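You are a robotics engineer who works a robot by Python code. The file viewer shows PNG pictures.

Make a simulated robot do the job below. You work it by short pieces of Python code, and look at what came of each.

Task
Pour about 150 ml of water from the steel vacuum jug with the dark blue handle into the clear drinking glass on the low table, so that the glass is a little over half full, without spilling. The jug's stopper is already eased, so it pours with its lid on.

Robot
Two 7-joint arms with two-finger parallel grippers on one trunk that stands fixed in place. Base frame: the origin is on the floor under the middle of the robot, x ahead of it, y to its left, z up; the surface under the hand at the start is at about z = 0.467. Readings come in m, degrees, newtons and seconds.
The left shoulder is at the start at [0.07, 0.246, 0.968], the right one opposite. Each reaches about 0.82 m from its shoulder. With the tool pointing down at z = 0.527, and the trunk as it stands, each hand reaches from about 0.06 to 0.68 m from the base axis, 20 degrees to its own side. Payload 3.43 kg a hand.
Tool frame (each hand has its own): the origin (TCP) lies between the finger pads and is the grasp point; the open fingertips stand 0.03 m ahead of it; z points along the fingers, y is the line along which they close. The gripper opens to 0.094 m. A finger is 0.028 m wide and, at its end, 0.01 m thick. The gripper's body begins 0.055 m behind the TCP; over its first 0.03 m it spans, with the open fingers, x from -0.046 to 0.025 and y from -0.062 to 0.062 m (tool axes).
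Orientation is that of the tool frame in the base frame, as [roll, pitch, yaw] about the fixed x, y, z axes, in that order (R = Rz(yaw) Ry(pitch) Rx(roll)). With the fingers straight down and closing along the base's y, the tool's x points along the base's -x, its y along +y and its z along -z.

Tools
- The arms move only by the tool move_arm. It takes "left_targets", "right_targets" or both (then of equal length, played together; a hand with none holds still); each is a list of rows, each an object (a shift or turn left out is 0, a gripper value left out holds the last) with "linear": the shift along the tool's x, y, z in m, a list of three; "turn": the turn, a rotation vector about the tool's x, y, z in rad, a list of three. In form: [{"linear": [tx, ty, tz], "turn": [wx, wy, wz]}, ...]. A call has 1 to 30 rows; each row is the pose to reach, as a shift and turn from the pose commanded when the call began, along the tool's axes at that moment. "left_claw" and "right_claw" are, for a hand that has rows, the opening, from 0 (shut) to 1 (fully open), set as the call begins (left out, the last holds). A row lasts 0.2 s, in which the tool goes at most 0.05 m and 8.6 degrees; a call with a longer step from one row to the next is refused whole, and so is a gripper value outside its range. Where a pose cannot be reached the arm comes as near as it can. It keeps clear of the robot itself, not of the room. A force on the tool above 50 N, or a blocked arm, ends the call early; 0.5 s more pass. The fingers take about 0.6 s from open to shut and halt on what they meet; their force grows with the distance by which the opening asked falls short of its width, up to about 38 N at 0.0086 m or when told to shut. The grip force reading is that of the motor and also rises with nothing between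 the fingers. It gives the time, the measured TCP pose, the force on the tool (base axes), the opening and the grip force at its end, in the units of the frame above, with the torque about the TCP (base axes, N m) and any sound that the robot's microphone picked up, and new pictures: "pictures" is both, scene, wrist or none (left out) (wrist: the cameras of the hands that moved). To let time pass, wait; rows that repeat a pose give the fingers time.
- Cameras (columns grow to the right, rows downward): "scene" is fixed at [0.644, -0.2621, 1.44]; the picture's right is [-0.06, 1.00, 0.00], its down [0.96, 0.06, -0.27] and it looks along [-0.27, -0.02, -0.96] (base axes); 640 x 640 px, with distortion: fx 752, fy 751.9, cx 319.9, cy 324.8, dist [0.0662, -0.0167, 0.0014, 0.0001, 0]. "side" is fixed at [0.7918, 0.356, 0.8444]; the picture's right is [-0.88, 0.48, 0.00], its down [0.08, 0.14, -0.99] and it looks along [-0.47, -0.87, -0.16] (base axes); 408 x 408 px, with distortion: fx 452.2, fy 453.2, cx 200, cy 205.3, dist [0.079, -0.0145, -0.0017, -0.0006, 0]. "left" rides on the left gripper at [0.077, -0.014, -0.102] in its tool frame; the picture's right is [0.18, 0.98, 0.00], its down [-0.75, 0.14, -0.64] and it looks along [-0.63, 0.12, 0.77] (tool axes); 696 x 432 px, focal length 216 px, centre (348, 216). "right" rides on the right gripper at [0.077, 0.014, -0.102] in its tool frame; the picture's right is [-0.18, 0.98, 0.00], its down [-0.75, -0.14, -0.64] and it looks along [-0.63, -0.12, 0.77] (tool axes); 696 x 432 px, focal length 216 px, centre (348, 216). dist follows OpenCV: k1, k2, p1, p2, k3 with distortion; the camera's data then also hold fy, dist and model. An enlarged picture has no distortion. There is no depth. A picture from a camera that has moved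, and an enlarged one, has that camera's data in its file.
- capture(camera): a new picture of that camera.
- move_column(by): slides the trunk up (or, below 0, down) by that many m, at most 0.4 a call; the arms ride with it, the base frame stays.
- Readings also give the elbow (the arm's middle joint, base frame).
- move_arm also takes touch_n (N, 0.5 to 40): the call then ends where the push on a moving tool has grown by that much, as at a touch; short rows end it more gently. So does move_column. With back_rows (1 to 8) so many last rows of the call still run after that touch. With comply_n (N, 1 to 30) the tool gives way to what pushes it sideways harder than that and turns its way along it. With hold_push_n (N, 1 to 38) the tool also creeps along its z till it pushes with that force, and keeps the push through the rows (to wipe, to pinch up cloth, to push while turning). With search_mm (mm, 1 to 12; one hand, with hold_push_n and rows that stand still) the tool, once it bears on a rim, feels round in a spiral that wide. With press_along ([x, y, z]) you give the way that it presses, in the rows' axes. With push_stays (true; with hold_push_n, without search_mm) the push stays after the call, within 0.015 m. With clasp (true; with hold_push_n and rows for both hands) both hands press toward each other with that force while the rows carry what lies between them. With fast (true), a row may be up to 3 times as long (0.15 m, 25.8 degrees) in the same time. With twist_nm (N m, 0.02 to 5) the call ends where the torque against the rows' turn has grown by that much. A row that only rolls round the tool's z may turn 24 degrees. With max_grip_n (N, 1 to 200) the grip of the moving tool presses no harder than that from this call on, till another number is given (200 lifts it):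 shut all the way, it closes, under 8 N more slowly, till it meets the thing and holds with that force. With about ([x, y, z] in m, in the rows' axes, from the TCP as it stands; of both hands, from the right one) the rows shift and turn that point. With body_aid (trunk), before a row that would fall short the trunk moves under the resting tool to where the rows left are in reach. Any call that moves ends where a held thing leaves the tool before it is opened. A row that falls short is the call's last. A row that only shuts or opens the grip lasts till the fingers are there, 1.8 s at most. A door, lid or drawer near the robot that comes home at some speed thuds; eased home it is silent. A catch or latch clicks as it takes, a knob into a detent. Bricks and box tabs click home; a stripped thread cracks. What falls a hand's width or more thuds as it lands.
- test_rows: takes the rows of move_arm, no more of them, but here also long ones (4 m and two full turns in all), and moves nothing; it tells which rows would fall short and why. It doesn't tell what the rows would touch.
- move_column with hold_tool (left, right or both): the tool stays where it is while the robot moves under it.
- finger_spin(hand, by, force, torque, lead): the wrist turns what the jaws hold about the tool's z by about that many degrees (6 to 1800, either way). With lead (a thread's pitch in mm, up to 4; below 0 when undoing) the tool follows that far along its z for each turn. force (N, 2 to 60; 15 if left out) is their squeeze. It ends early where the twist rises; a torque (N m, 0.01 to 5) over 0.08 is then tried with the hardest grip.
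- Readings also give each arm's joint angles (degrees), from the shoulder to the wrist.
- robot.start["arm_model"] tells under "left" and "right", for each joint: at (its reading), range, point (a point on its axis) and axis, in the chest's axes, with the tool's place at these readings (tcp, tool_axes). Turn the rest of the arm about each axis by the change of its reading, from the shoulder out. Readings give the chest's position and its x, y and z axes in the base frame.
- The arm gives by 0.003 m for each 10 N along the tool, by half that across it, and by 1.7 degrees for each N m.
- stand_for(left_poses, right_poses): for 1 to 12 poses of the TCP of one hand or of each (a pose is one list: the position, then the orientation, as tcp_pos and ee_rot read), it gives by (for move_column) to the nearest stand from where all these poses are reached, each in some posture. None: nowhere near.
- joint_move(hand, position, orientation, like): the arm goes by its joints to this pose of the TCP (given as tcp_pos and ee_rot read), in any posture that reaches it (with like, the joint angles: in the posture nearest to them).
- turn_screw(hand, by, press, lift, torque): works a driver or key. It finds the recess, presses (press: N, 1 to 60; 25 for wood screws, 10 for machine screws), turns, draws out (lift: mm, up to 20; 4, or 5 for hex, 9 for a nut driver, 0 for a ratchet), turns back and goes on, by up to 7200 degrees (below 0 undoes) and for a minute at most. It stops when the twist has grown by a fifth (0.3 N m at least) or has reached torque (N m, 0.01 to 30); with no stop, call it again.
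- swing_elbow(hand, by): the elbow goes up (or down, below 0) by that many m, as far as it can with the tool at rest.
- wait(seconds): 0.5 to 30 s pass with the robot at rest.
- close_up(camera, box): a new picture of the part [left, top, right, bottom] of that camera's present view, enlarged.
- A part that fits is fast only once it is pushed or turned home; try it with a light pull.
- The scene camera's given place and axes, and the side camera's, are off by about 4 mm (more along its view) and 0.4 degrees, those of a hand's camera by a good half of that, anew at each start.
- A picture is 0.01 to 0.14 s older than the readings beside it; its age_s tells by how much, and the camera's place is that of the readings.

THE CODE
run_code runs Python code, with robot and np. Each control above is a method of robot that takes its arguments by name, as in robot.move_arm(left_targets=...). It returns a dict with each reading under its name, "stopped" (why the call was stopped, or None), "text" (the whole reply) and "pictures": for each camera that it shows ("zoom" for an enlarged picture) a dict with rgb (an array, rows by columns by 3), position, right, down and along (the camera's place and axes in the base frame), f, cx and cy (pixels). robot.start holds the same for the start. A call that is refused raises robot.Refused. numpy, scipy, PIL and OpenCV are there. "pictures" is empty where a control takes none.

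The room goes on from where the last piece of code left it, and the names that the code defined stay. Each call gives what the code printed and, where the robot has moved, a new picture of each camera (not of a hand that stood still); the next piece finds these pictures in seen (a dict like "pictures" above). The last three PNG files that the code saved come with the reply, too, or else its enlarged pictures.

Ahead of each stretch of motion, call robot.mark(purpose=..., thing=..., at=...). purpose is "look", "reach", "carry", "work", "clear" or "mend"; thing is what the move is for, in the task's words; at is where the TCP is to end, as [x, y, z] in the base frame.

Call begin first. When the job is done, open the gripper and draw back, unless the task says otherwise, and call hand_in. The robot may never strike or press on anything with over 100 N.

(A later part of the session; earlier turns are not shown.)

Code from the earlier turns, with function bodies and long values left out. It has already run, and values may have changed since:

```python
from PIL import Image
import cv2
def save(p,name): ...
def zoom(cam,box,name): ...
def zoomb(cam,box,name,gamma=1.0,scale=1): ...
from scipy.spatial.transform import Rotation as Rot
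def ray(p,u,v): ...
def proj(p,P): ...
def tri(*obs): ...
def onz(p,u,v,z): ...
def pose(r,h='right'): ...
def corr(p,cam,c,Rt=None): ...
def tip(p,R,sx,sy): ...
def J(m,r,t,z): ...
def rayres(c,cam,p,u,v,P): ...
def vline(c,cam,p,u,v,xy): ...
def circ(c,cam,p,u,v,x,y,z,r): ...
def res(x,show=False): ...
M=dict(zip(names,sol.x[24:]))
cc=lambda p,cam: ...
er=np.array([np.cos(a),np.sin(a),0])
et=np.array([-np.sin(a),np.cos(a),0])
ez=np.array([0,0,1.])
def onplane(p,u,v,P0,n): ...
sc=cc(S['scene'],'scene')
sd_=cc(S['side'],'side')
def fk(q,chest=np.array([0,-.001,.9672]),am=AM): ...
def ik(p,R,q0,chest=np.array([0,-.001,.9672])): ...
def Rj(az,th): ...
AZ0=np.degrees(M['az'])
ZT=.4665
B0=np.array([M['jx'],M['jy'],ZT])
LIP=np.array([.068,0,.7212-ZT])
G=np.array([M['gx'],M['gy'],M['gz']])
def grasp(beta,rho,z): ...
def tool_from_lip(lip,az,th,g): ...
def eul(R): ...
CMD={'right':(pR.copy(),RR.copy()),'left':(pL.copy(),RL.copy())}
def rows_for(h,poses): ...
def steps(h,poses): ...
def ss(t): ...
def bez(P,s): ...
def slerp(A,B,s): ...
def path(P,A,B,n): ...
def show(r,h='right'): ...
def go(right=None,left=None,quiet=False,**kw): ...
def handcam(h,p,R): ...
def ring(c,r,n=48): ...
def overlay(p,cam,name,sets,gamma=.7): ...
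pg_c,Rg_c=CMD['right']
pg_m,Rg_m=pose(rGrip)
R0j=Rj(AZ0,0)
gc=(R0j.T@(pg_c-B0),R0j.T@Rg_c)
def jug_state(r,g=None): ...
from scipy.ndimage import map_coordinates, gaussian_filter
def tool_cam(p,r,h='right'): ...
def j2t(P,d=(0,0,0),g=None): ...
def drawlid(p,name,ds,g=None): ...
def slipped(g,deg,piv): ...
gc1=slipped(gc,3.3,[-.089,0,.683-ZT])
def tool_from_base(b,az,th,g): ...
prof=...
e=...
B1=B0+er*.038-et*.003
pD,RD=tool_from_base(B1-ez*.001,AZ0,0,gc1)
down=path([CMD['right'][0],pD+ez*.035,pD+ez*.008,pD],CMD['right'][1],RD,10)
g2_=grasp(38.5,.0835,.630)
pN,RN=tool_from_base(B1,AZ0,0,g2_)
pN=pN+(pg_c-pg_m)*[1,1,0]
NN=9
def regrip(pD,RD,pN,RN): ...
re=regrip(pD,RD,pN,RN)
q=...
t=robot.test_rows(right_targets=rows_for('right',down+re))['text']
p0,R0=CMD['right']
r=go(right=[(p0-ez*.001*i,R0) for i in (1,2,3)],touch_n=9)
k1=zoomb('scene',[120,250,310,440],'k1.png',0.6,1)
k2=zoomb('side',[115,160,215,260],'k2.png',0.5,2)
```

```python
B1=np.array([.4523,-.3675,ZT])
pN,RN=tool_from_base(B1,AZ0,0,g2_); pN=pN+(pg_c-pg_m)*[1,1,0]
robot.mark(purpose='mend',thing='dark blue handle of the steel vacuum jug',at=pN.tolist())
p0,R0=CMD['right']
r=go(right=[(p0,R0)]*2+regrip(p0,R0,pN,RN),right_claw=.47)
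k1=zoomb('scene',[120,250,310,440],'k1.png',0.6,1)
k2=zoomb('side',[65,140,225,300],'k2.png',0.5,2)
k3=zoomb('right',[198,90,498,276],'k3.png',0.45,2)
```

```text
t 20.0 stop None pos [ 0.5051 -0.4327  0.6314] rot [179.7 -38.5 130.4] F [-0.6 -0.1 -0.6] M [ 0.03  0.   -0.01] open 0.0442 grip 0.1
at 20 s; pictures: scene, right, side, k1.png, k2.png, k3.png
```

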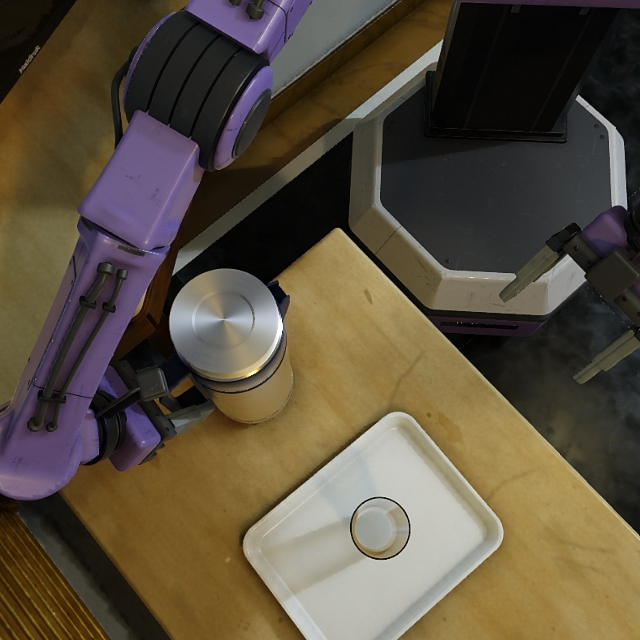

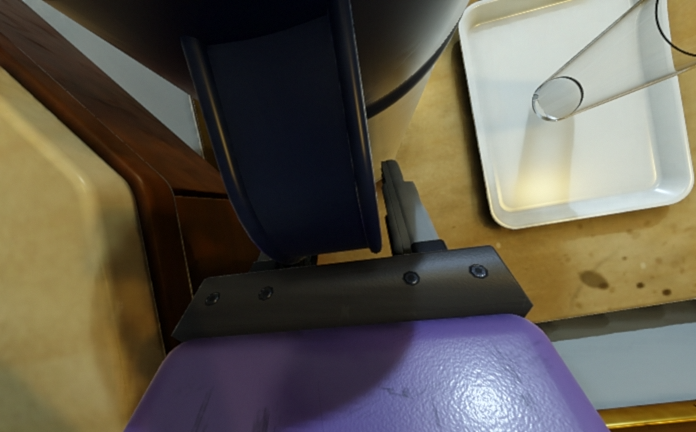

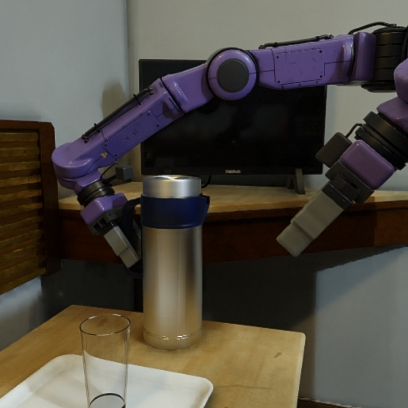

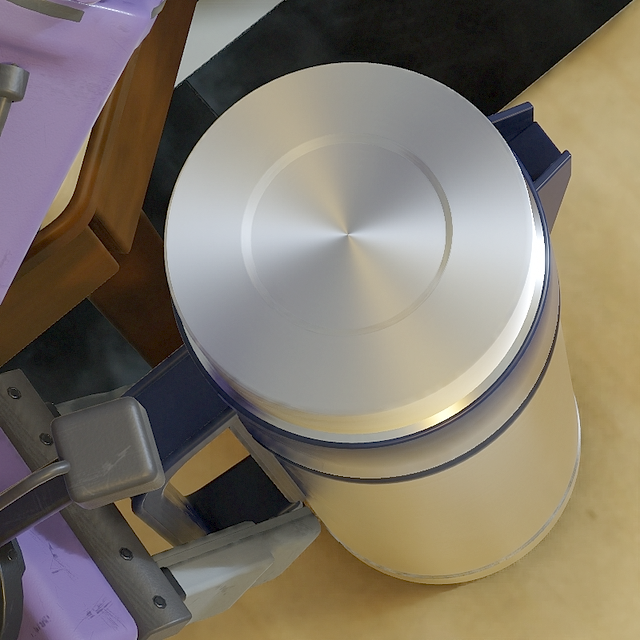

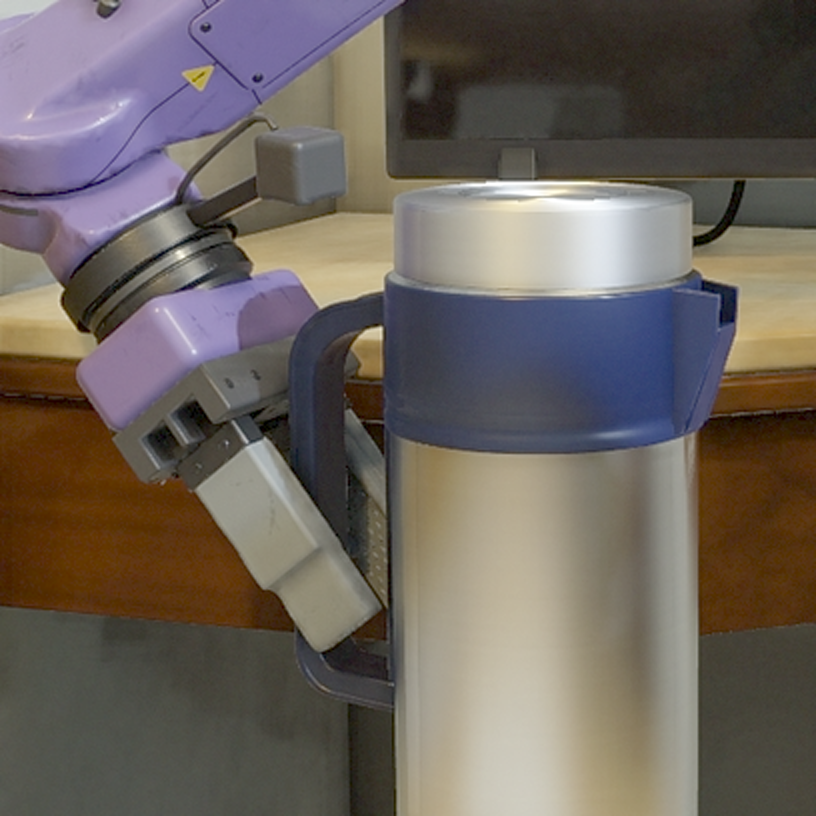

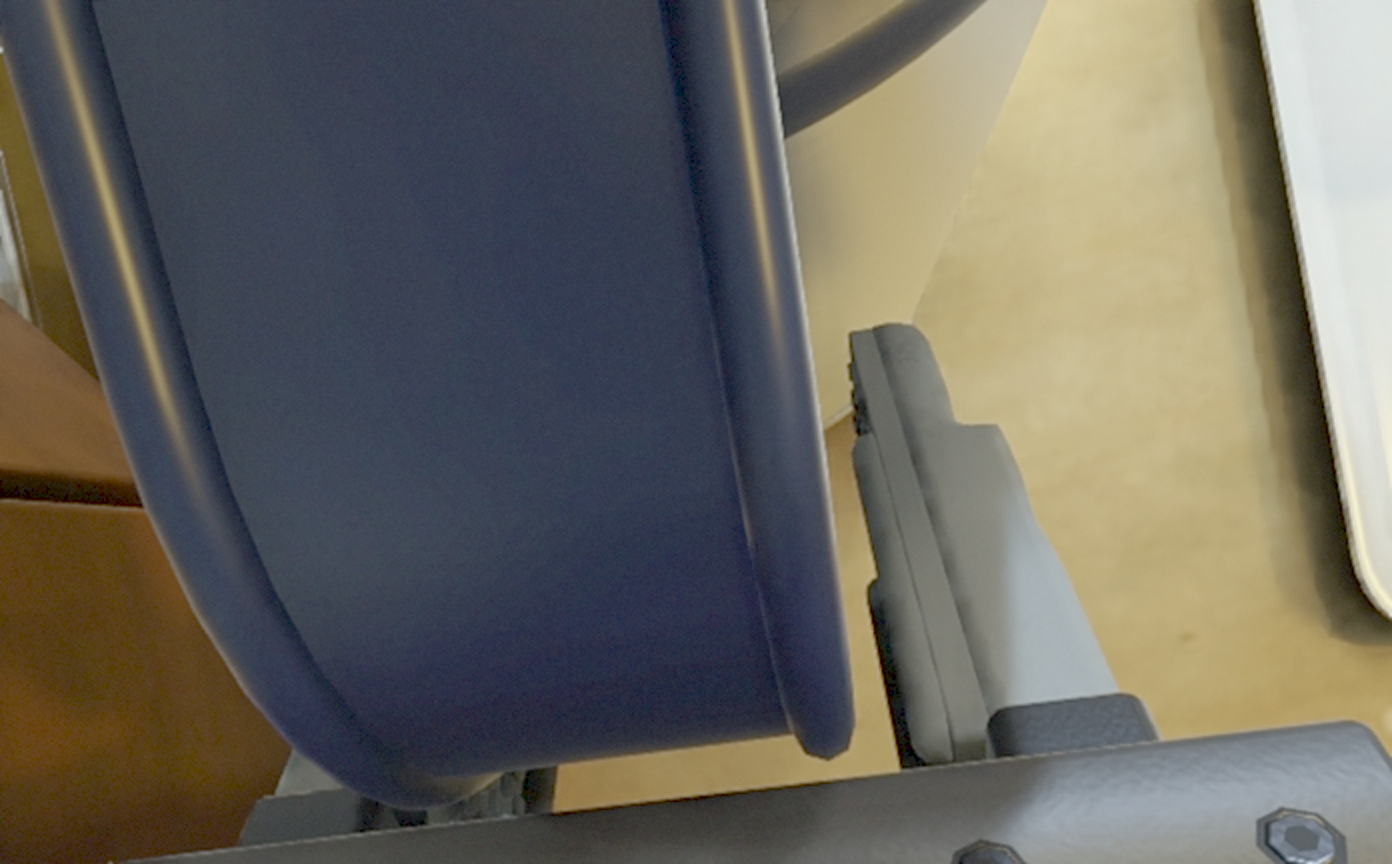

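```python
Pc=tri((cc(k1,'scene'),349,235),(cc(k2,'side'),543,196)); print(Pc)
B1=np.r_[Pc[0][:2],ZT]
p,R=pose(r); print('tcp rho,t',-(p-B1)@er,(p-B1)@et)
for uv in [(384,607),(318,655)]:
    P=onplane(cc(k2,'side'),*uv,B1-et*.0225,et); print(uv,-(P-B1)@er,P[2])
for uv,z in [((855,725),.699),((380,795),.699),((768,20),.7235),((20,80),.7235)]:
    P=onz(cc(k3,'right'),*uv,z); print(uv,-(P-B1)@er,(P-B1)@et,'rel tcp',-(P-p)@er,(P-p)@et)
print(tool_cam(k3,r)['position'])
print(r['text'])
```

```text
(array([ 0.4517, -0.3673,  0.7619]), array([0., 0.]))
tcp rho,t 0.08443587889634008 0.0015970386745715055
(384, 607) 0.05278270913908224 0.6157454810951157
(318, 655) 0.07998361296366466 0.5950294329752064
(855, 725) 0.0923891974724158 -0.013611618546731442 rel tcp 0.007953318576075721 -0.015208657221302943
(380, 795) 0.0930527176304567 0.015083662078160004 rel tcp 0.00861683873411662 0.013486623403588497
(768, 20) 0.0651209777981863 -0.013563271538056908 rel tcp -0.019314901098153772 -0.015160310212628413
(20, 80) 0.06185103147652386 0.012494837502598468 rel tcp -0.02258484741981621 0.010897798828026961
[ 0.0795  0.0146 -0.0964]
t: 20.0
left_tcp_pos: [0.4252, -0.0428, 0.742]
left_ee_rot: [179.8, 40.0, 132.0]
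left_force: [0.1, -0.1, 0.0]
left_moment: [0.0, 0.01, 0.0]
left_opening: 0.0941
left_grasp_force: 0.0
left_joint angles: [104.4, 27.2, 62.9, 124.0, 34.6, 51.1, -122.7]
left_elbow: [0.3345, 0.3541, 1.0223]
right_tcp_pos: [0.5051, -0.4327, 0.6314]
right_ee_rot: [179.7, -38.5, 130.4]
right_force: [-0.6, -0.1, -0.6]
right_moment: [0.03, 0.0, -0.01]
right_opening: 0.0442
right_grasp_force: 0.1
right_joint angles: [91.4, 25.0, -10.0, 36.6, 59.5, -112.7, 51.5]
right_elbow: [0.3325, -0.3733, 0.9468]
right joints allow a turn about the tool's z of: [120.0, -230.0]
trunk travel left (down, up): [-0.549, 0.291]
chest position: [-0.0003, -0.001, 0.9697]
chest axes: [[1.0, 0.0, -0.0002], [0.0, 1.0, 0.0001], [0.0002, -0.0001, 1.0]]
at 20 s; pictures: none, as the robot has not moved
```

```python
p0,R0=CMD['right']; p1=p0+er*.0012-et*.0015
r=go(right=[(p1,R0)])
r=go(right=[CMD['right']],right_claw=0); rGrip=r
wr0=robot.capture(camera='right')['pictures']['right']
k1=zoomb('scene',[120,250,310,440],'k1.png',0.6,1)
k4=zoomb('side',[85,195,175,285],'k4.png',0.5,2)
pg_c,Rg_c=CMD['right']; pg_m,Rg_m=pose(rGrip)
gc=(R0j.T@(pg_c-B1),R0j.T@Rg_c); gm=(R0j.T@(pg_m-B1),R0j.T@Rg_m)
if not r['stopped'] and .027<r['right_opening']<.031:
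    pUp=pg_c+ez*.045-et*.012+er*.004
    robot.mark(purpose='carry',thing='steel vacuum jug',at=pUp.tolist())
    ps=path([pg_c,pg_c+ez*.025,pUp],Rg_c,Rg_c,7)
    r=go(right=ps); rUp=r
    wr1=robot.capture(camera='right')['pictures']['right']
    k5=zoomb('side',[80,171,170,261],'k5.png',0.5,2)
    Image.fromarray((255*(np.vstack([wr0['rgb'][:300],wr1['rgb'][:300]])/255.)**.5).astype(np.uint8)).save('w.png')
```

```text
t 20.6 stop None pos [ 0.5056 -0.4299  0.6303] rot [179.8 -38.5 130.4] F [-0.1 -0.1  0. ] M [ 0.   -0.04  0.01] open 0.0442 grip 0.0
t 21.1 stop None pos [ 0.5059 -0.4298  0.6303] rot [179.8 -38.5 130.4] F [ 0.7 -0.7  1.5] M [-0.09  0.14  0.  ] open 0.0294 grip 37.7
t 24.8 stop None pos [ 0.5118 -0.4173  0.6764] rot [-179.5  -38.6  130.2] F [ -0.7  -0.3 -12.8] M [-0.75 -0.66  0.03] open 0.0294 grip 38.2
at 25 s; pictures: scene, right, side, k4.png, k5.png, w.png
```

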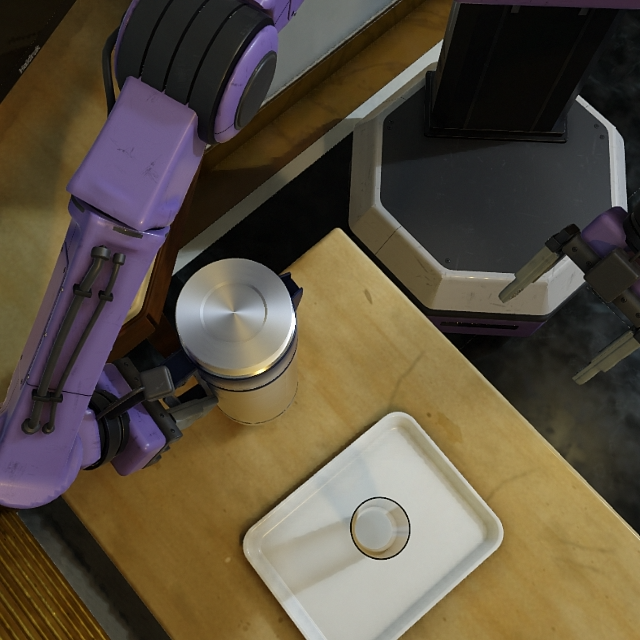

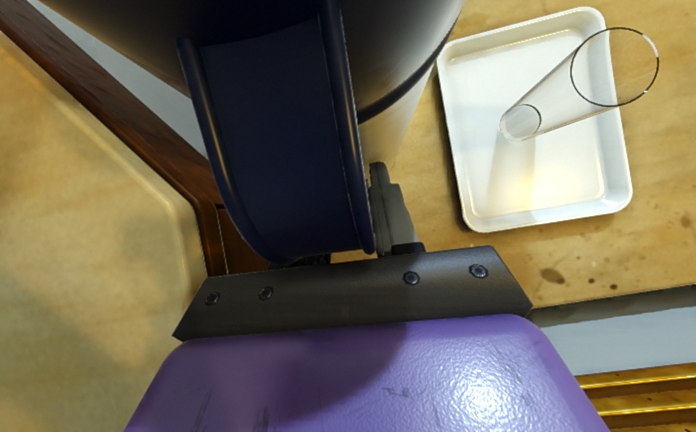

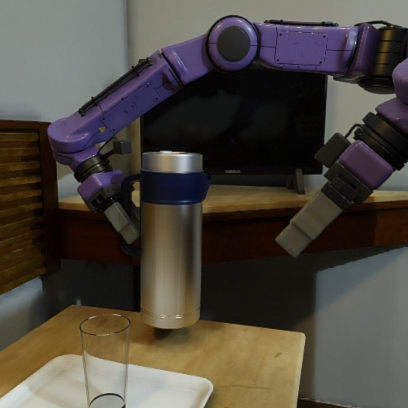

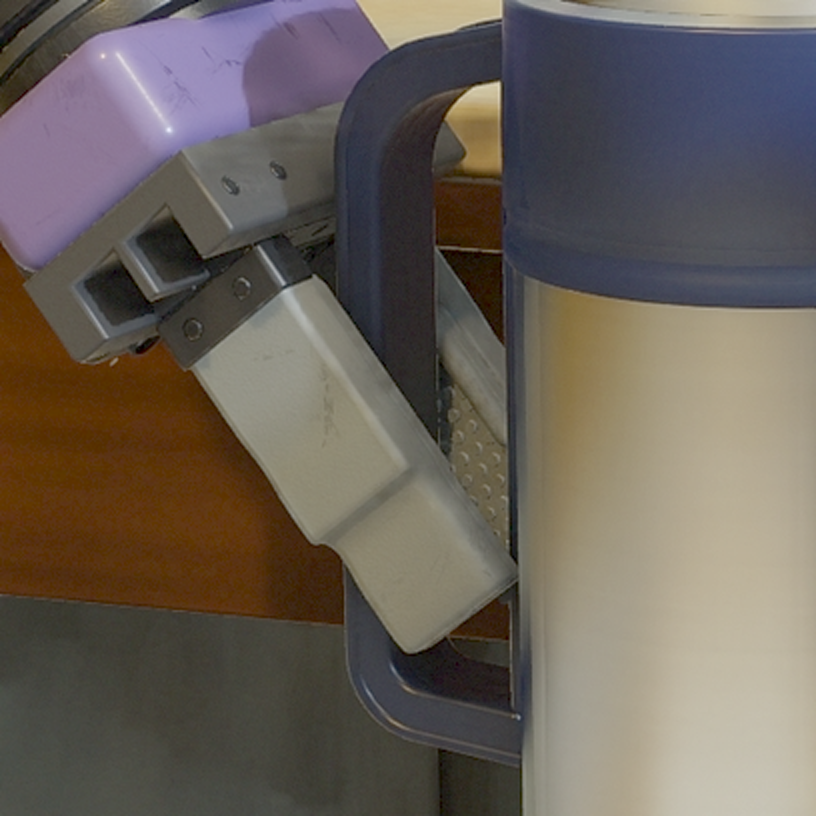

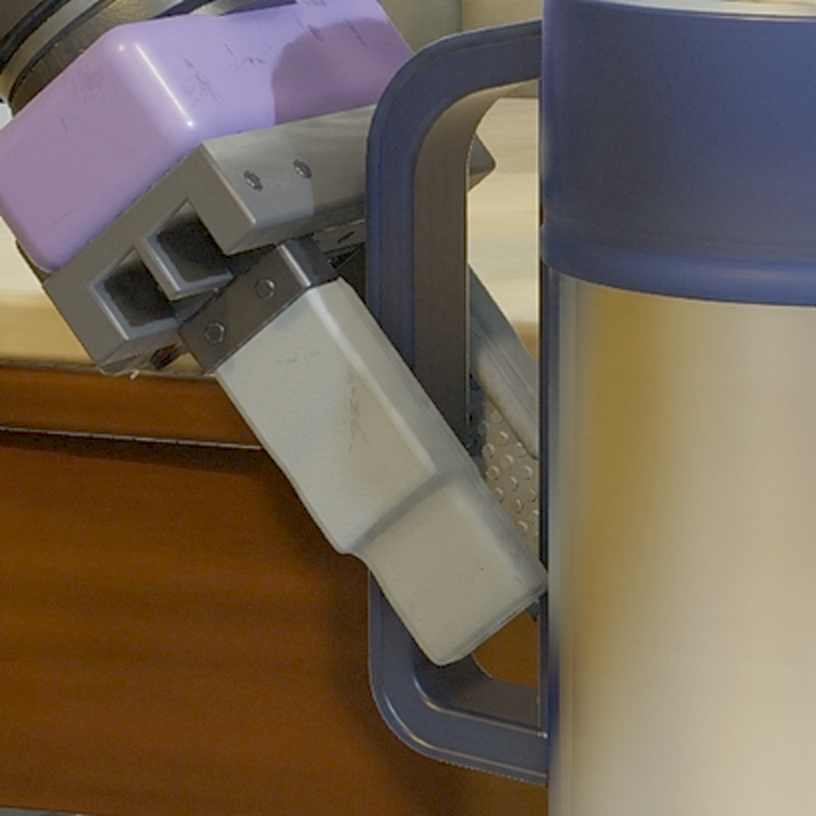

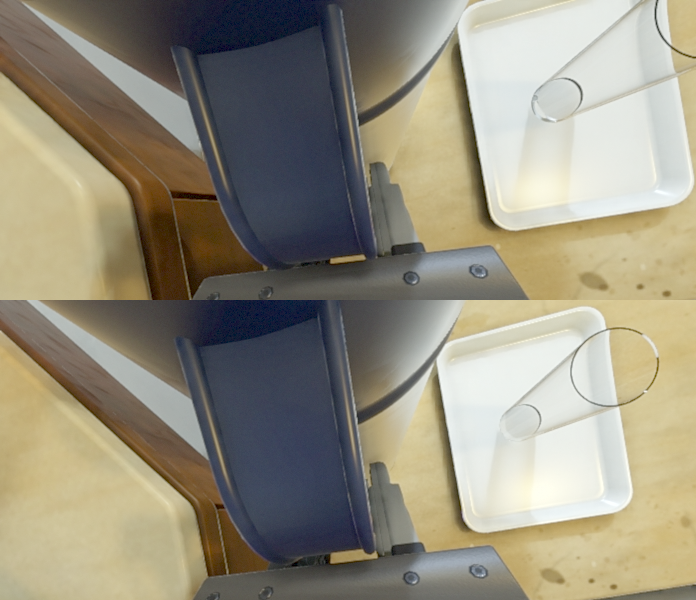

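```python
m1=zoomb('scene',[215,245,325,355],'m1.png',0.45,1)
m2=zoomb('side',[150,140,220,210],'m2.png',0.5,2)
gm2=slipped(gm,1.0,[-.09,0,.64-ZT])
lip,e,b,Q=jug_state(rUp,gm2); print(lip,e)
SP=np.array([[0,0,M['zl']-ZT],[M['sr'],-M['sw'],M['sz']-ZT],[M['sr'],M['sw'],M['sz']-ZT],LIP])
print(proj(cc(m1,'scene'),b+SP@Q.T),proj(cc(m2,'side'),b+SP@Q.T))
print(pose(rUp)[0]-CMD['right'][0], np.degrees(Rot.from_matrix(pose(rUp)[1]@CMD['right'][1].T).as_rotvec()))
```

```text
[ 0.4129 -0.3019  0.7648] [130.5673   0.8986   0.5473]
[[107.4761 390.3727]
 [508.1588 244.5833]
 [437.6181 155.8647]
 [471.8459 223.4403]] [[260.219  157.7582]
 [671.6785 389.1723]
 [715.5947 376.8401]
 [689.9903 456.1585]]
[0.0012 0.0014 0.0014] [-0.1764  0.363   0.1896]
at 25 s; pictures: m1.png, m2.png
```

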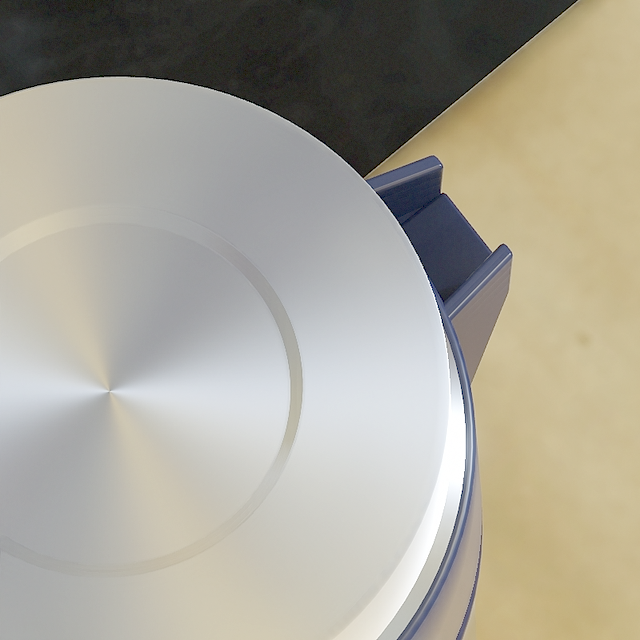

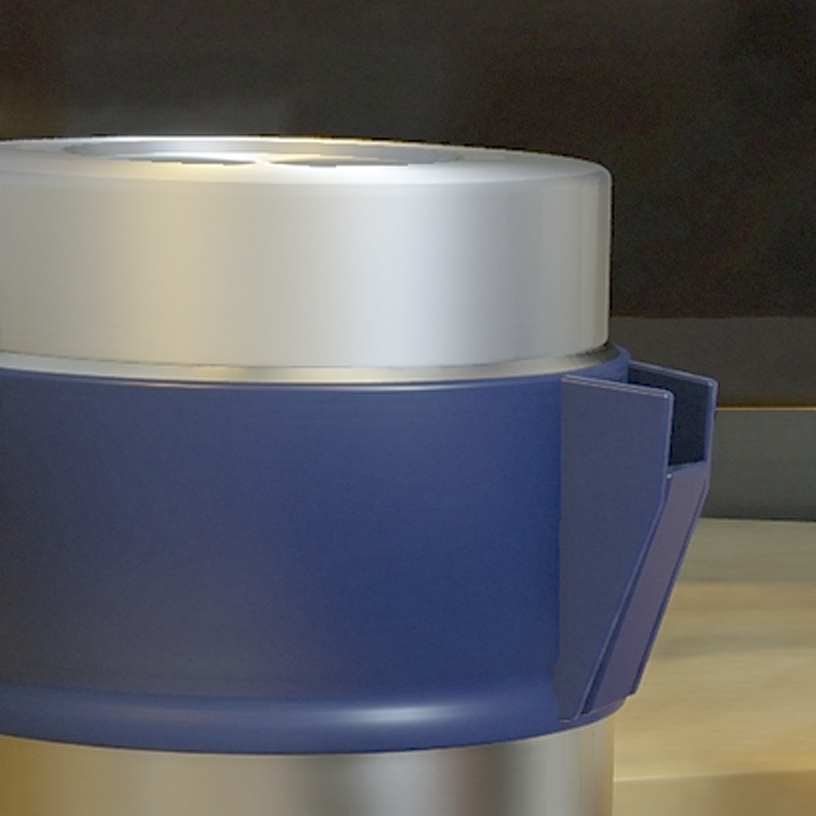

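```python
gc2=slipped(gc,1.0,[-.09,0,.64-ZT])
p,R=CMD['right']; Qc=R@gc2[1].T
print('cmd lip',p+Qc@(LIP-gc2[0]),'true',tri((cc(m1,'scene'),472,226),(cc(m2,'side'),688,463)))
AZP=80.; dP=Rj(AZP,0)[:,0]; tP=Rj(AZP,0)[:,1]
def lip_at(th):
    a=.502+.255*np.cos(np.radians(th))-.014*np.sin(np.radians(th)); z0=G[2]+.013
    z=z0+.004*np.logaddexp(0,(a-z0)/.004)
    return np.r_[G[:2]-.014*dP[:2],z]
cloud=np.vstack([ring([0,0,z],.055,48) for z in np.linspace(0,.296,60)]+[np.array([[.054+.014*s,t,.217+.034*s] for s in np.linspace(0,1,12) for t in(-.01,0,.01)]),np.array([[.0685,t,z] for z in np.linspace(.251,.266,5) for t in(-.01,.01)])])
from scipy.spatial import cKDTree
gl=cKDTree(np.vstack([ring([*G[:2],z],.0247+(z-.47)*.0664,60) for z in np.linspace(.47,G[2],30)]))
def clear(lip,az,th):
    X=lip+(cloud-LIP)@Rj(az,th).T
    low=X[X[:,2]<.69]
    desk=np.maximum((low[:,:2]-[.4257,-.4676])@[.743,.669],(low[:,:2]-[.4257,-.4676])@[.147,.989]).min()
    return np.array([gl.query(X)[0].min(),X[:,2].min(),desk,((X[:,:2]-[.627,-.613])@[-.70,.714]).min()])
lip0=p+Qc@(LIP-gc2[0]); az0,th0,_=Rot.from_matrix(Qc).as_euler('ZYX',degrees=True)
def carry_pt(s,lip0,az0,th0,thE):
    th=th0+(thE-th0)*ss((s-.25)/.75); u=ss(s/.8)
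    az=az0+(AZP-az0)*ss(s/.72)
    L=lip_at(th); xy=bez([lip0[:2],[.52,-.235],L[:2]],u)
    z=L[2]+(lip0[2]-lip_at(th0)[2])*(1-ss(s))
    return np.r_[xy,z],az,th
N=26; pts_=[carry_pt(i/N,lip0,az0,th0,50) for i in range(1,N+1)]
car=[tool_from_lip(*x,gc2) for x in pts_]
for x,ps in zip(pts_,car): print(x[0],round(x[1]),round(x[2]),clear(*x),ps[0])
for th in (55,60,65,70,80,88): print(th,lip_at(th),clear(lip_at(th),AZP,th))
print(steps('right',car))
print(robot.test_rows(right_targets=rows_for('right',car+[tool_from_lip(lip_at(t),AZP,t,gc2) for t in(60,70,80,90)]))['text'])
print('tray rim',tri((sc,398,411),(sd_,213,386)))
```

```text
cmd lip [ 0.4133 -0.3036  0.7634] true (array([ 0.4131, -0.3019,  0.7638]), array([0.0001, 0.0001]))
[ 0.4148 -0.3027  0.7634] 130 1 [0.1399 0.509  0.0586 0.243 ] [ 0.5111 -0.4185  0.675 ]
[ 0.4189 -0.3     0.7633] 129 1 [0.1365 0.5089 0.0607 0.2421] [ 0.5128 -0.4179  0.6749]
[ 0.4254 -0.296   0.7632] 127 1 [0.1312 0.5087 0.0642 0.2407] [ 0.5154 -0.4168  0.6748]
[ 0.434  -0.2908  0.763 ] 124 1 [0.1245 0.5086 0.0688 0.2389] [ 0.5188 -0.4153  0.6746]
[ 0.4444 -0.2847  0.7628] 121 1 [0.1163 0.5083 0.0745 0.2368] [ 0.5227 -0.4134  0.6744]
[ 0.4563 -0.2779  0.7625] 118 1 [0.1071 0.5081 0.0819 0.2343] [ 0.527  -0.4111  0.6741]
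[ 0.4694 -0.2709  0.7622] 114 1 [0.0972 0.5078 0.0905 0.2312] [ 0.5316 -0.4084  0.674 ]
[ 0.4835 -0.2637  0.7616] 111 2 [0.0878 0.5075 0.0972 0.2253] [ 0.5366 -0.4061  0.6754]
[ 0.4983 -0.2567  0.7607] 107 3 [0.0794 0.5071 0.1049 0.217 ] [ 0.5419 -0.4044  0.6781]
[ 0.5134 -0.25    0.7592] 103 5 [0.0727 0.5067 0.1113 0.2069] [ 0.5472 -0.4031  0.682 ]
[ 0.5286 -0.2437  0.757 ] 99 8 [0.0679 0.5063 0.1158 0.1958] [ 0.5522 -0.4019  0.6866]
[ 0.5437 -0.2381  0.7539] 95 10 [0.065  0.5059 0.1181 0.1844] [ 0.5569 -0.4008  0.6916]
[ 0.5583 -0.2331  0.7498] 91 14 [0.0637 0.5054 0.1186 0.1731] [ 0.5614 -0.3995  0.6967]
[ 0.5721 -0.2287  0.7445] 88 17 [0.0636 0.505  0.1174 0.1625] [ 0.5657 -0.398   0.7015]
[ 0.5849 -0.2251  0.738 ] 85 21 [0.064  0.5045 0.115  0.1524] [ 0.57   -0.3962  0.7059]
[ 0.5964 -0.2222  0.7303] 83 25 [0.0645 0.5041 0.112  0.1431] [ 0.5745 -0.3943  0.7095]
[ 0.6063 -0.2199  0.7217] 81 28 [0.0646 0.5036 0.1088 0.1344] [ 0.5792 -0.3922  0.7123]
[ 0.6144 -0.2182  0.7123] 80 32 [0.0643 0.5032 0.1057 0.1258] [ 0.5843 -0.3903  0.7142]
[ 0.6203 -0.217   0.7024] 80 36 [0.0631 0.5029 0.103  0.1173] [ 0.5896 -0.3885  0.7152]
[ 0.6238 -0.2163  0.6925] 80 39 [0.0615 0.5025 0.0997 0.1104] [ 0.5933 -0.3869  0.7154]
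[ 0.6247 -0.2162  0.6828] 80 42 [0.0596 0.5022 0.0953 0.1058] [ 0.5945 -0.3853  0.7149]
[ 0.6247 -0.2162  0.674 ] 80 45 [0.0571 0.5019 0.0912 0.1026] [ 0.5948 -0.3836  0.714 ]
[ 0.6247 -0.2162  0.6663] 80 47 [0.0542 0.5017 0.0881 0.1001] [ 0.5951 -0.3819  0.713 ]
[ 0.6247 -0.2162  0.6604] 80 49 [0.0516 0.5016 0.0859 0.0983] [ 0.5953 -0.3805  0.7119]
[ 0.6247 -0.2162  0.6565] 80 50 [0.0498 0.5015 0.0846 0.0972] [ 0.5955 -0.3796  0.7112]
[ 0.6247 -0.2162  0.6552] 80 50 [0.0491 0.5014 0.0841 0.0968] [ 0.5956 -0.3792  0.7109]
55 [ 0.6247 -0.2162  0.6368] [0.0379 0.5014 0.079  0.0926]
60 [ 0.6247 -0.2162  0.6176] [0.0212 0.5015 0.0754 0.0894]
65 [ 0.6247 -0.2162  0.6058] [0.0113 0.51   0.0731 0.0873]
70 [ 0.6247 -0.2162  0.6053] [0.0124 0.5304 0.0722 0.0862]
80 [ 0.6247 -0.2162  0.6053] [0.015  0.5739 0.0745 0.0871]
88 [ 0.6247 -0.2162  0.6053] [0.0167 0.6047 0.0798 0.0908]
(np.float64(0.006987867522116247), np.float64(4.80289948612369))
every row is in reach
tray rim (array([ 0.4782, -0.1756,  0.4763]), array([0.0009, 0.0009]))
at 25 s; pictures: scene, side
```

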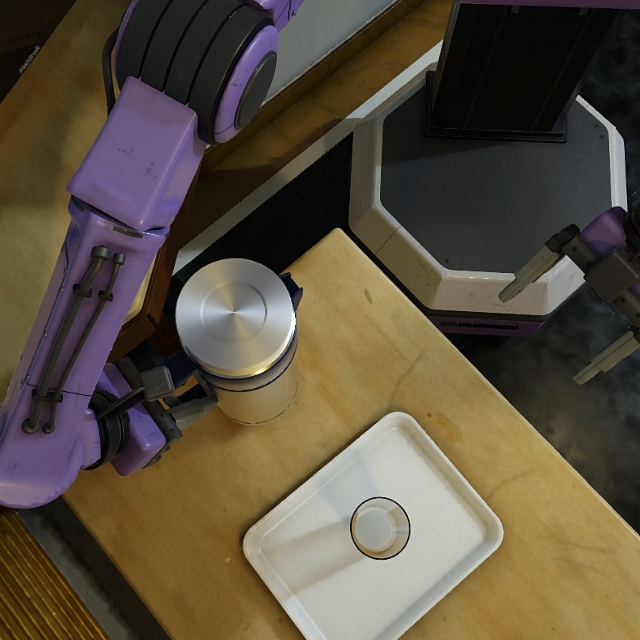

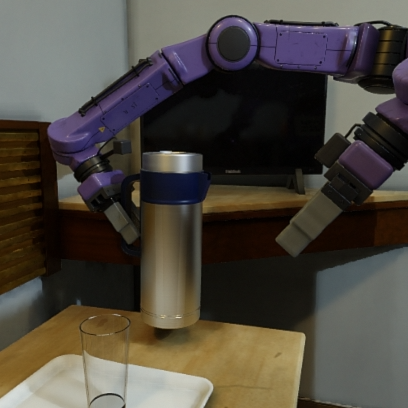

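```python
N=22; pts_=[carry_pt(i/N,lip0,az0,th0,46) for i in range(1,N+1)]
car=[tool_from_lip(*x,gc2) for x in pts_]
robot.mark(purpose='carry',thing='steel vacuum jug',at=car[-1][0].tolist())
r=go(right=car); TH=46
print(jug_state(r,gm2)[:2],r['right_joint angles'],r['right_elbow'])
def views(r,g=None):
    lip,e,b,Q=jug_state(r,g or gm2)
    vs=zoomb('side',[20,238,190,408],'vs.png',0.6,2); vl=zoomb('left',[245,90,465,226],'vl.png',0.6,2)
    overlay(vs,'side','vs.png',[ring(G,M['gr']),b+SP@Q.T],.6); overlay(vl,'left','vl.png',[ring(G,M['gr']),b+SP@Q.T],.6)
    print(proj(cc(vs,'side'),b+SP@Q.T).round(0).tolist(),proj(cc(vl,'left'),b+SP@Q.T).round(0).tolist(),proj(cc(vl,'left'),G))
    return vs,vl
vs,vl=views(r)
```

```text
t 30.3 stop None pos [ 0.5936 -0.3816  0.7144] rot [-179.8    6.4   80.1] F [  0.7   0.6 -13.3] M [-0.25  0.09  0.02] open 0.0294 grip 37.9
(array([ 0.622 , -0.214 ,  0.6694]), array([80.3535, 45.8995,  0.4921])) [113.8, -10.9, -36.1, 71.1, 55.7, -65.3, 86.7] [0.346, -0.2078, 1.0655]
[[385.0, -156.0], [371.0, 118.0], [442.0, 111.0], [404.0, 132.0]] [[559.0, 962.0], [684.0, 735.0], [652.0, 717.0], [648.0, 703.0]] [[721.7721 456.7671]]
at 30 s; pictures: scene, right, side, vs.png, vl.png
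```

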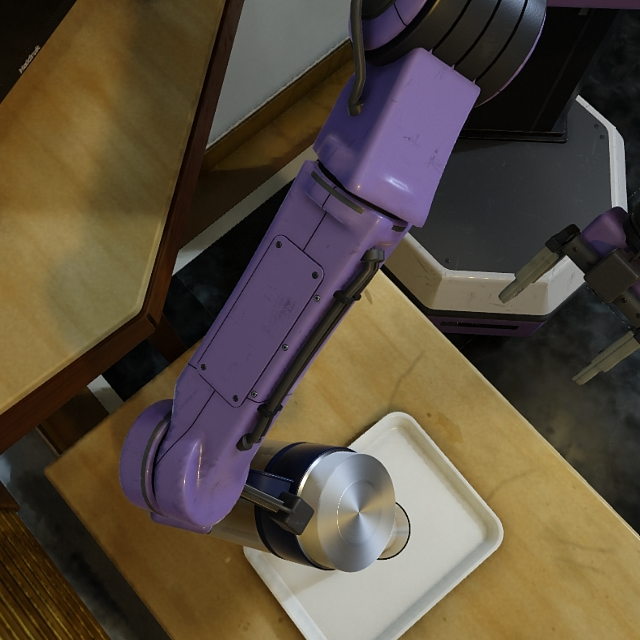

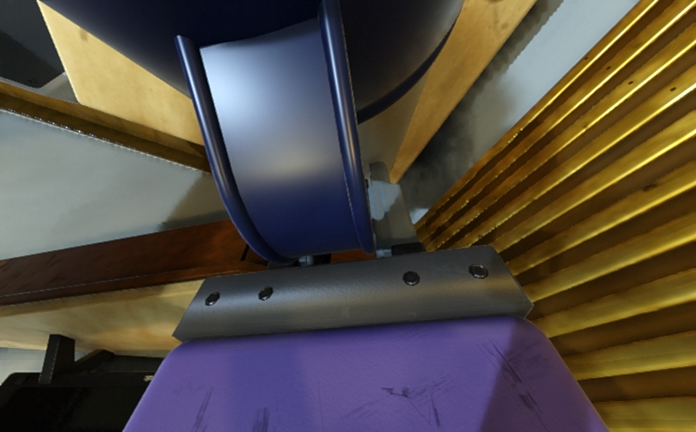

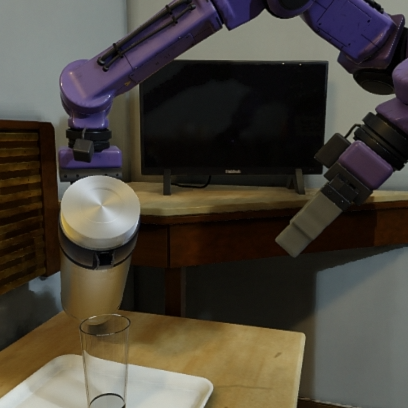

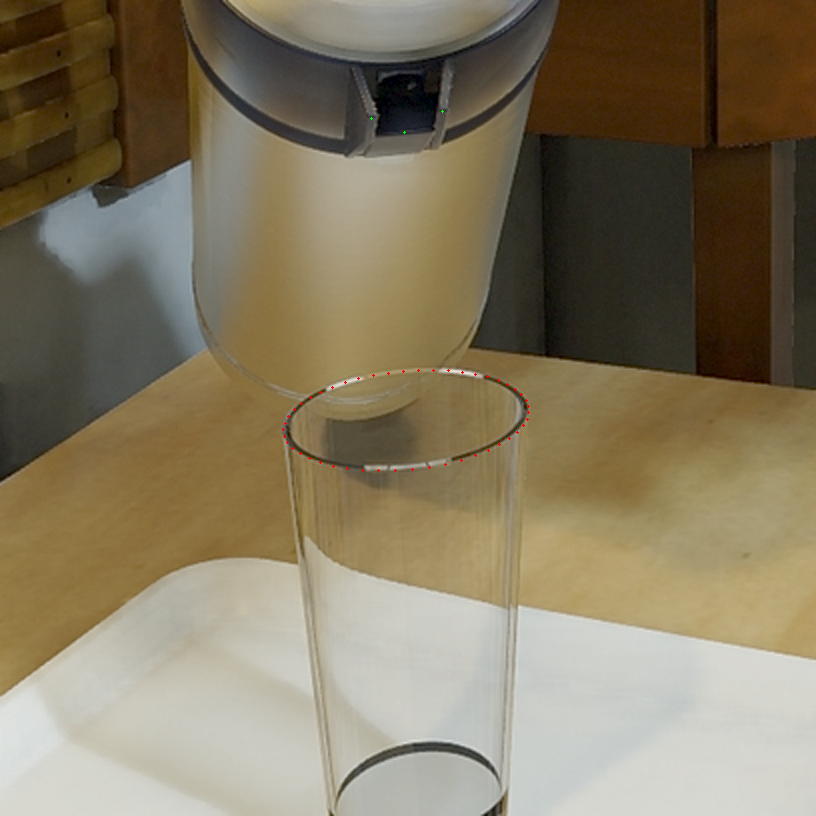

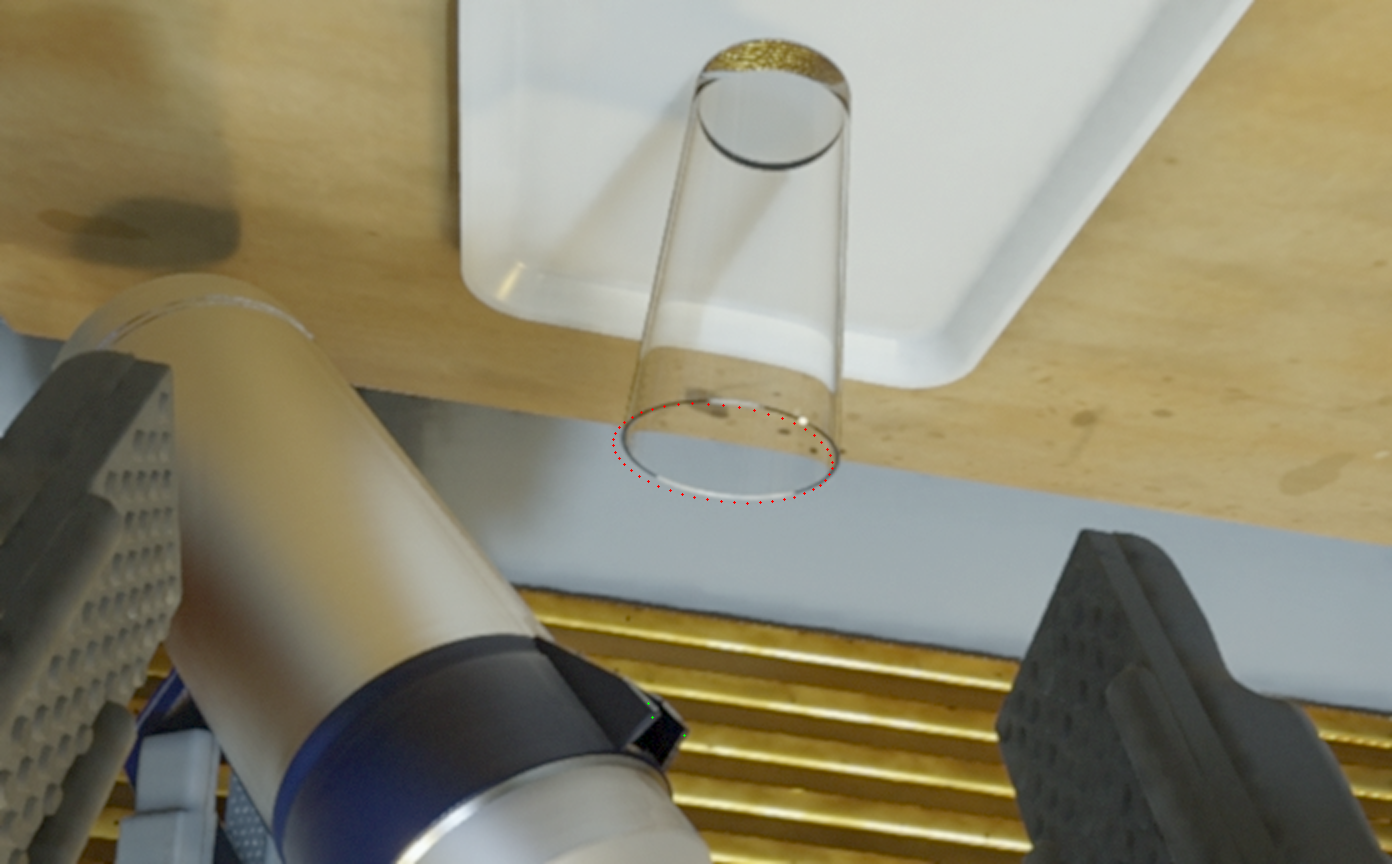

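```python
OFF=np.array([.002,-.0005,0])
def pour_pose(th): return tool_from_lip(lip_at(th)+OFF*ss((th-46)/15),AZP,th,gc2)
def tilt(th,n,smooth=True,**kw):
    global TH
    ps=[pour_pose(TH+(th-TH)*(ss(i/n) if smooth else i/n)) for i in range(1,n+1)]
    r=go(right=ps,**kw); TH=th; return r
robot.mark(purpose='work',thing='pour water from the steel vacuum jug into the clear drinking glass',at=pour_pose(76)[0].tolist())
r=tilt(60,10)
print(jug_state(r,gm2)[:2],r['right_joint angles'],r['right_elbow'])
vs,vl=views(r)
```

```text
t 33.0 stop None pos [ 0.5988 -0.3644  0.7014] rot [-179.8   20.1   80.1] F [  0.6   0.3 -13.5] M [ 0.09 -0.06 -0.02] open 0.0294 grip 37.7
(array([ 0.6245, -0.2121,  0.6175]), array([80.4486, 59.5993,  0.6107])) [111.6, -15.4, -32.4, 68.8, 36.4, -61.7, 103.5] [0.3421, -0.1853, 1.0485]
[[393.0, 38.0], [371.0, 315.0], [442.0, 307.0], [403.0, 317.0]] [[648.0, 796.0], [721.0, 563.0], [691.0, 539.0], [681.0, 537.0]] [[721.8323 456.8567]]
at 33 s; pictures: scene, right, side, vs.png, vl.png
```

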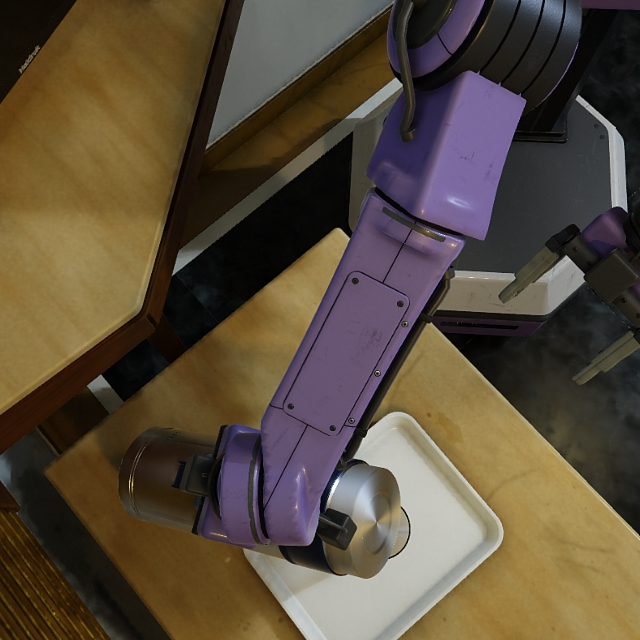

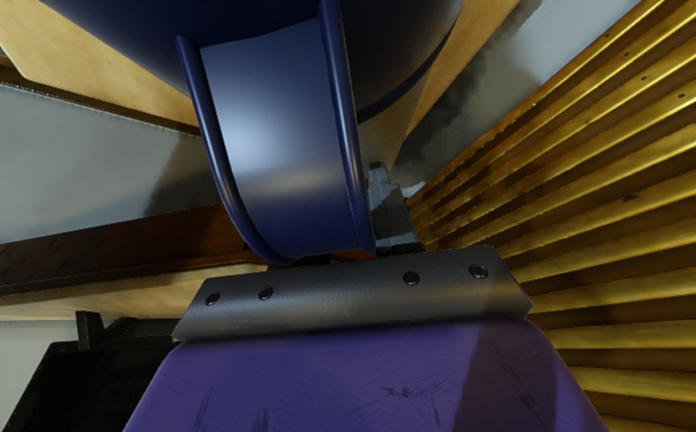

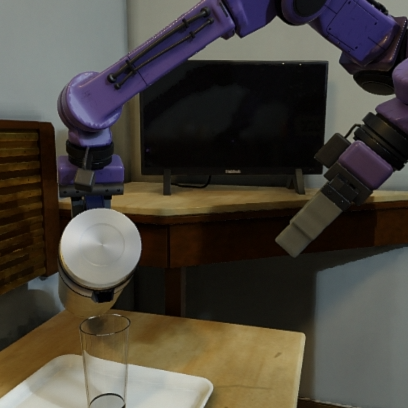

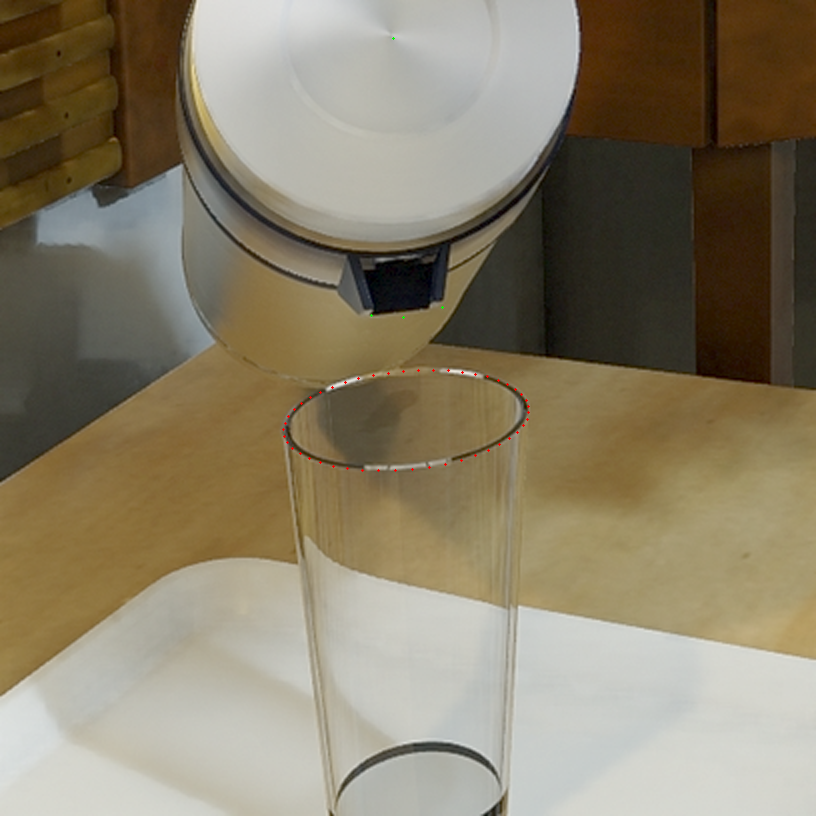

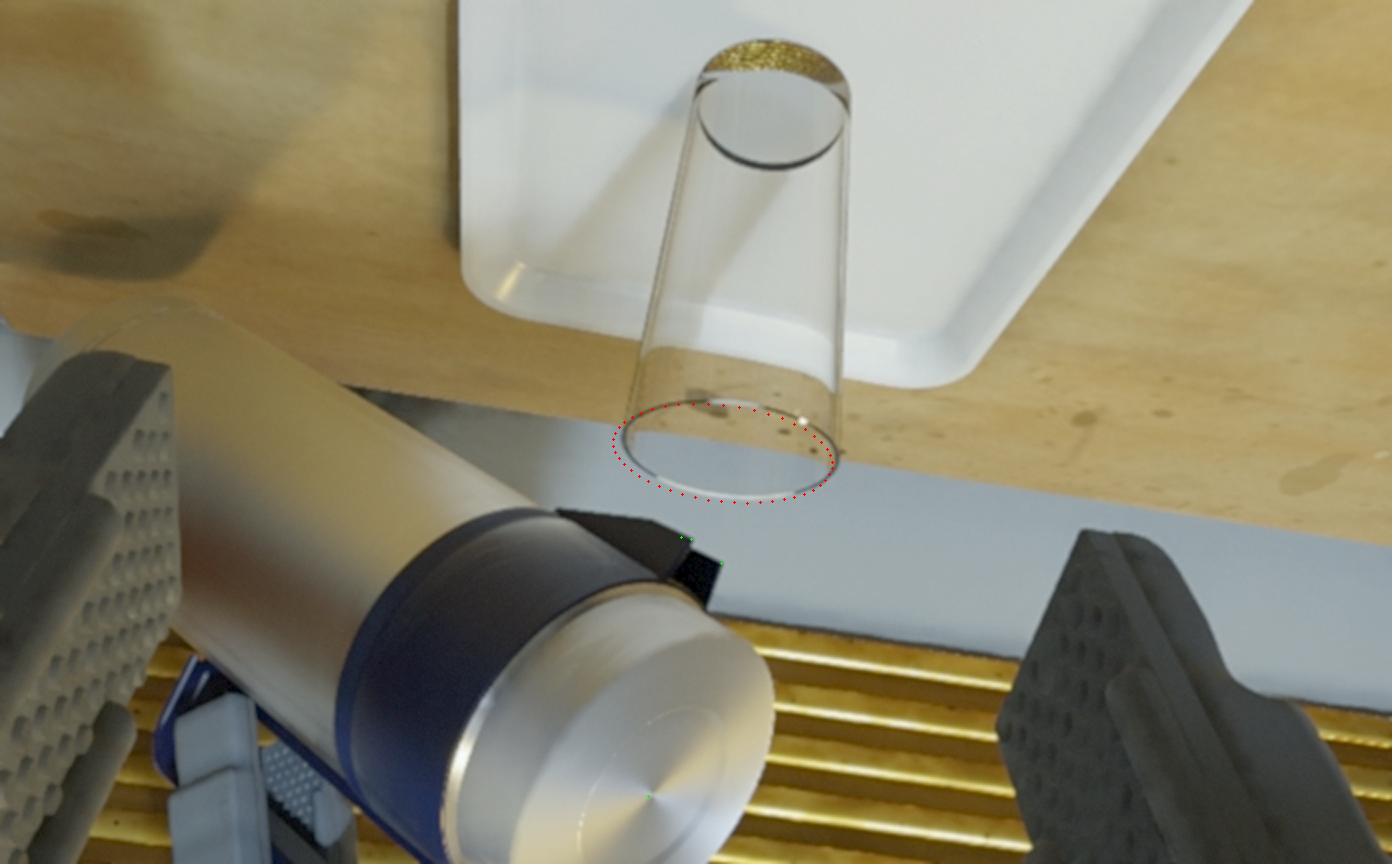

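```python
BL=[245,90,465,226]
def grabL(): return robot.close_up(camera='left',box=BL)['pictures']['zoom']
def change(a,b):
    A=gaussian_filter(a['rgb'].astype(float).mean(2),1)[15:195,315:430]; B=gaussian_filter(b['rgb'].astype(float).mean(2),1)[15:195,315:430]
    B*=np.median(A)/np.median(B); d=abs(A-B); return int((d>18).sum()),round(d.max())
FR=[(TH,grabL())]
def strip(fr,name):
    Image.fromarray(cv2.resize(np.hstack([f['rgb'][0:320,280:450][::-1,::-1] for _,f in fr]),None,fx=2,fy=2,interpolation=cv2.INTER_CUBIC)).save(name)
for th in (63,66,68,70,72,74,76):
    r=tilt(th,3 if th<67 else 2,smooth=False); FR.append((th,grabL())); c=change(FR[-2][1],FR[-1][1]); print(th,c,jug_state(r,gm2)[:2])
    if c[0]>25 or r['stopped']: break
FR.append((TH,grabL()))
strip(FR[-5:],'st.png')
vs,vl=views(r)
```

```text
t 35.0 stop None pos [ 0.604  -0.3643  0.7002] rot [-179.7   23.4   79.9] F [  0.3   0.5 -13.4] M [ 0.13 -0.03 -0.02] open 0.0294 grip 37.5
63 (19, 27) (array([ 0.6293, -0.2171,  0.6075]), array([80.4269, 62.8985,  0.8562]))
t 36.1 stop None pos [ 0.6028 -0.3574  0.7057] rot [-179.6   26.3   80.1] F [ -0.1   0.  -13.9] M [ 0.17 -0.02  0.02] open 0.0294 grip 38.3
66 (26, 31) (array([ 0.6267, -0.2149,  0.6056]), array([80.8407, 65.7973,  1.1399]))
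[[386.0, 90.0], [362.0, 359.0], [432.0, 350.0], [394.0, 355.0]] [[677.0, 757.0], [724.0, 526.0], [695.0, 501.0], [683.0, 504.0]] [[721.8311 456.7847]]
at 36 s; pictures: scene, right, side, st.png, vs.png, vl.png
```

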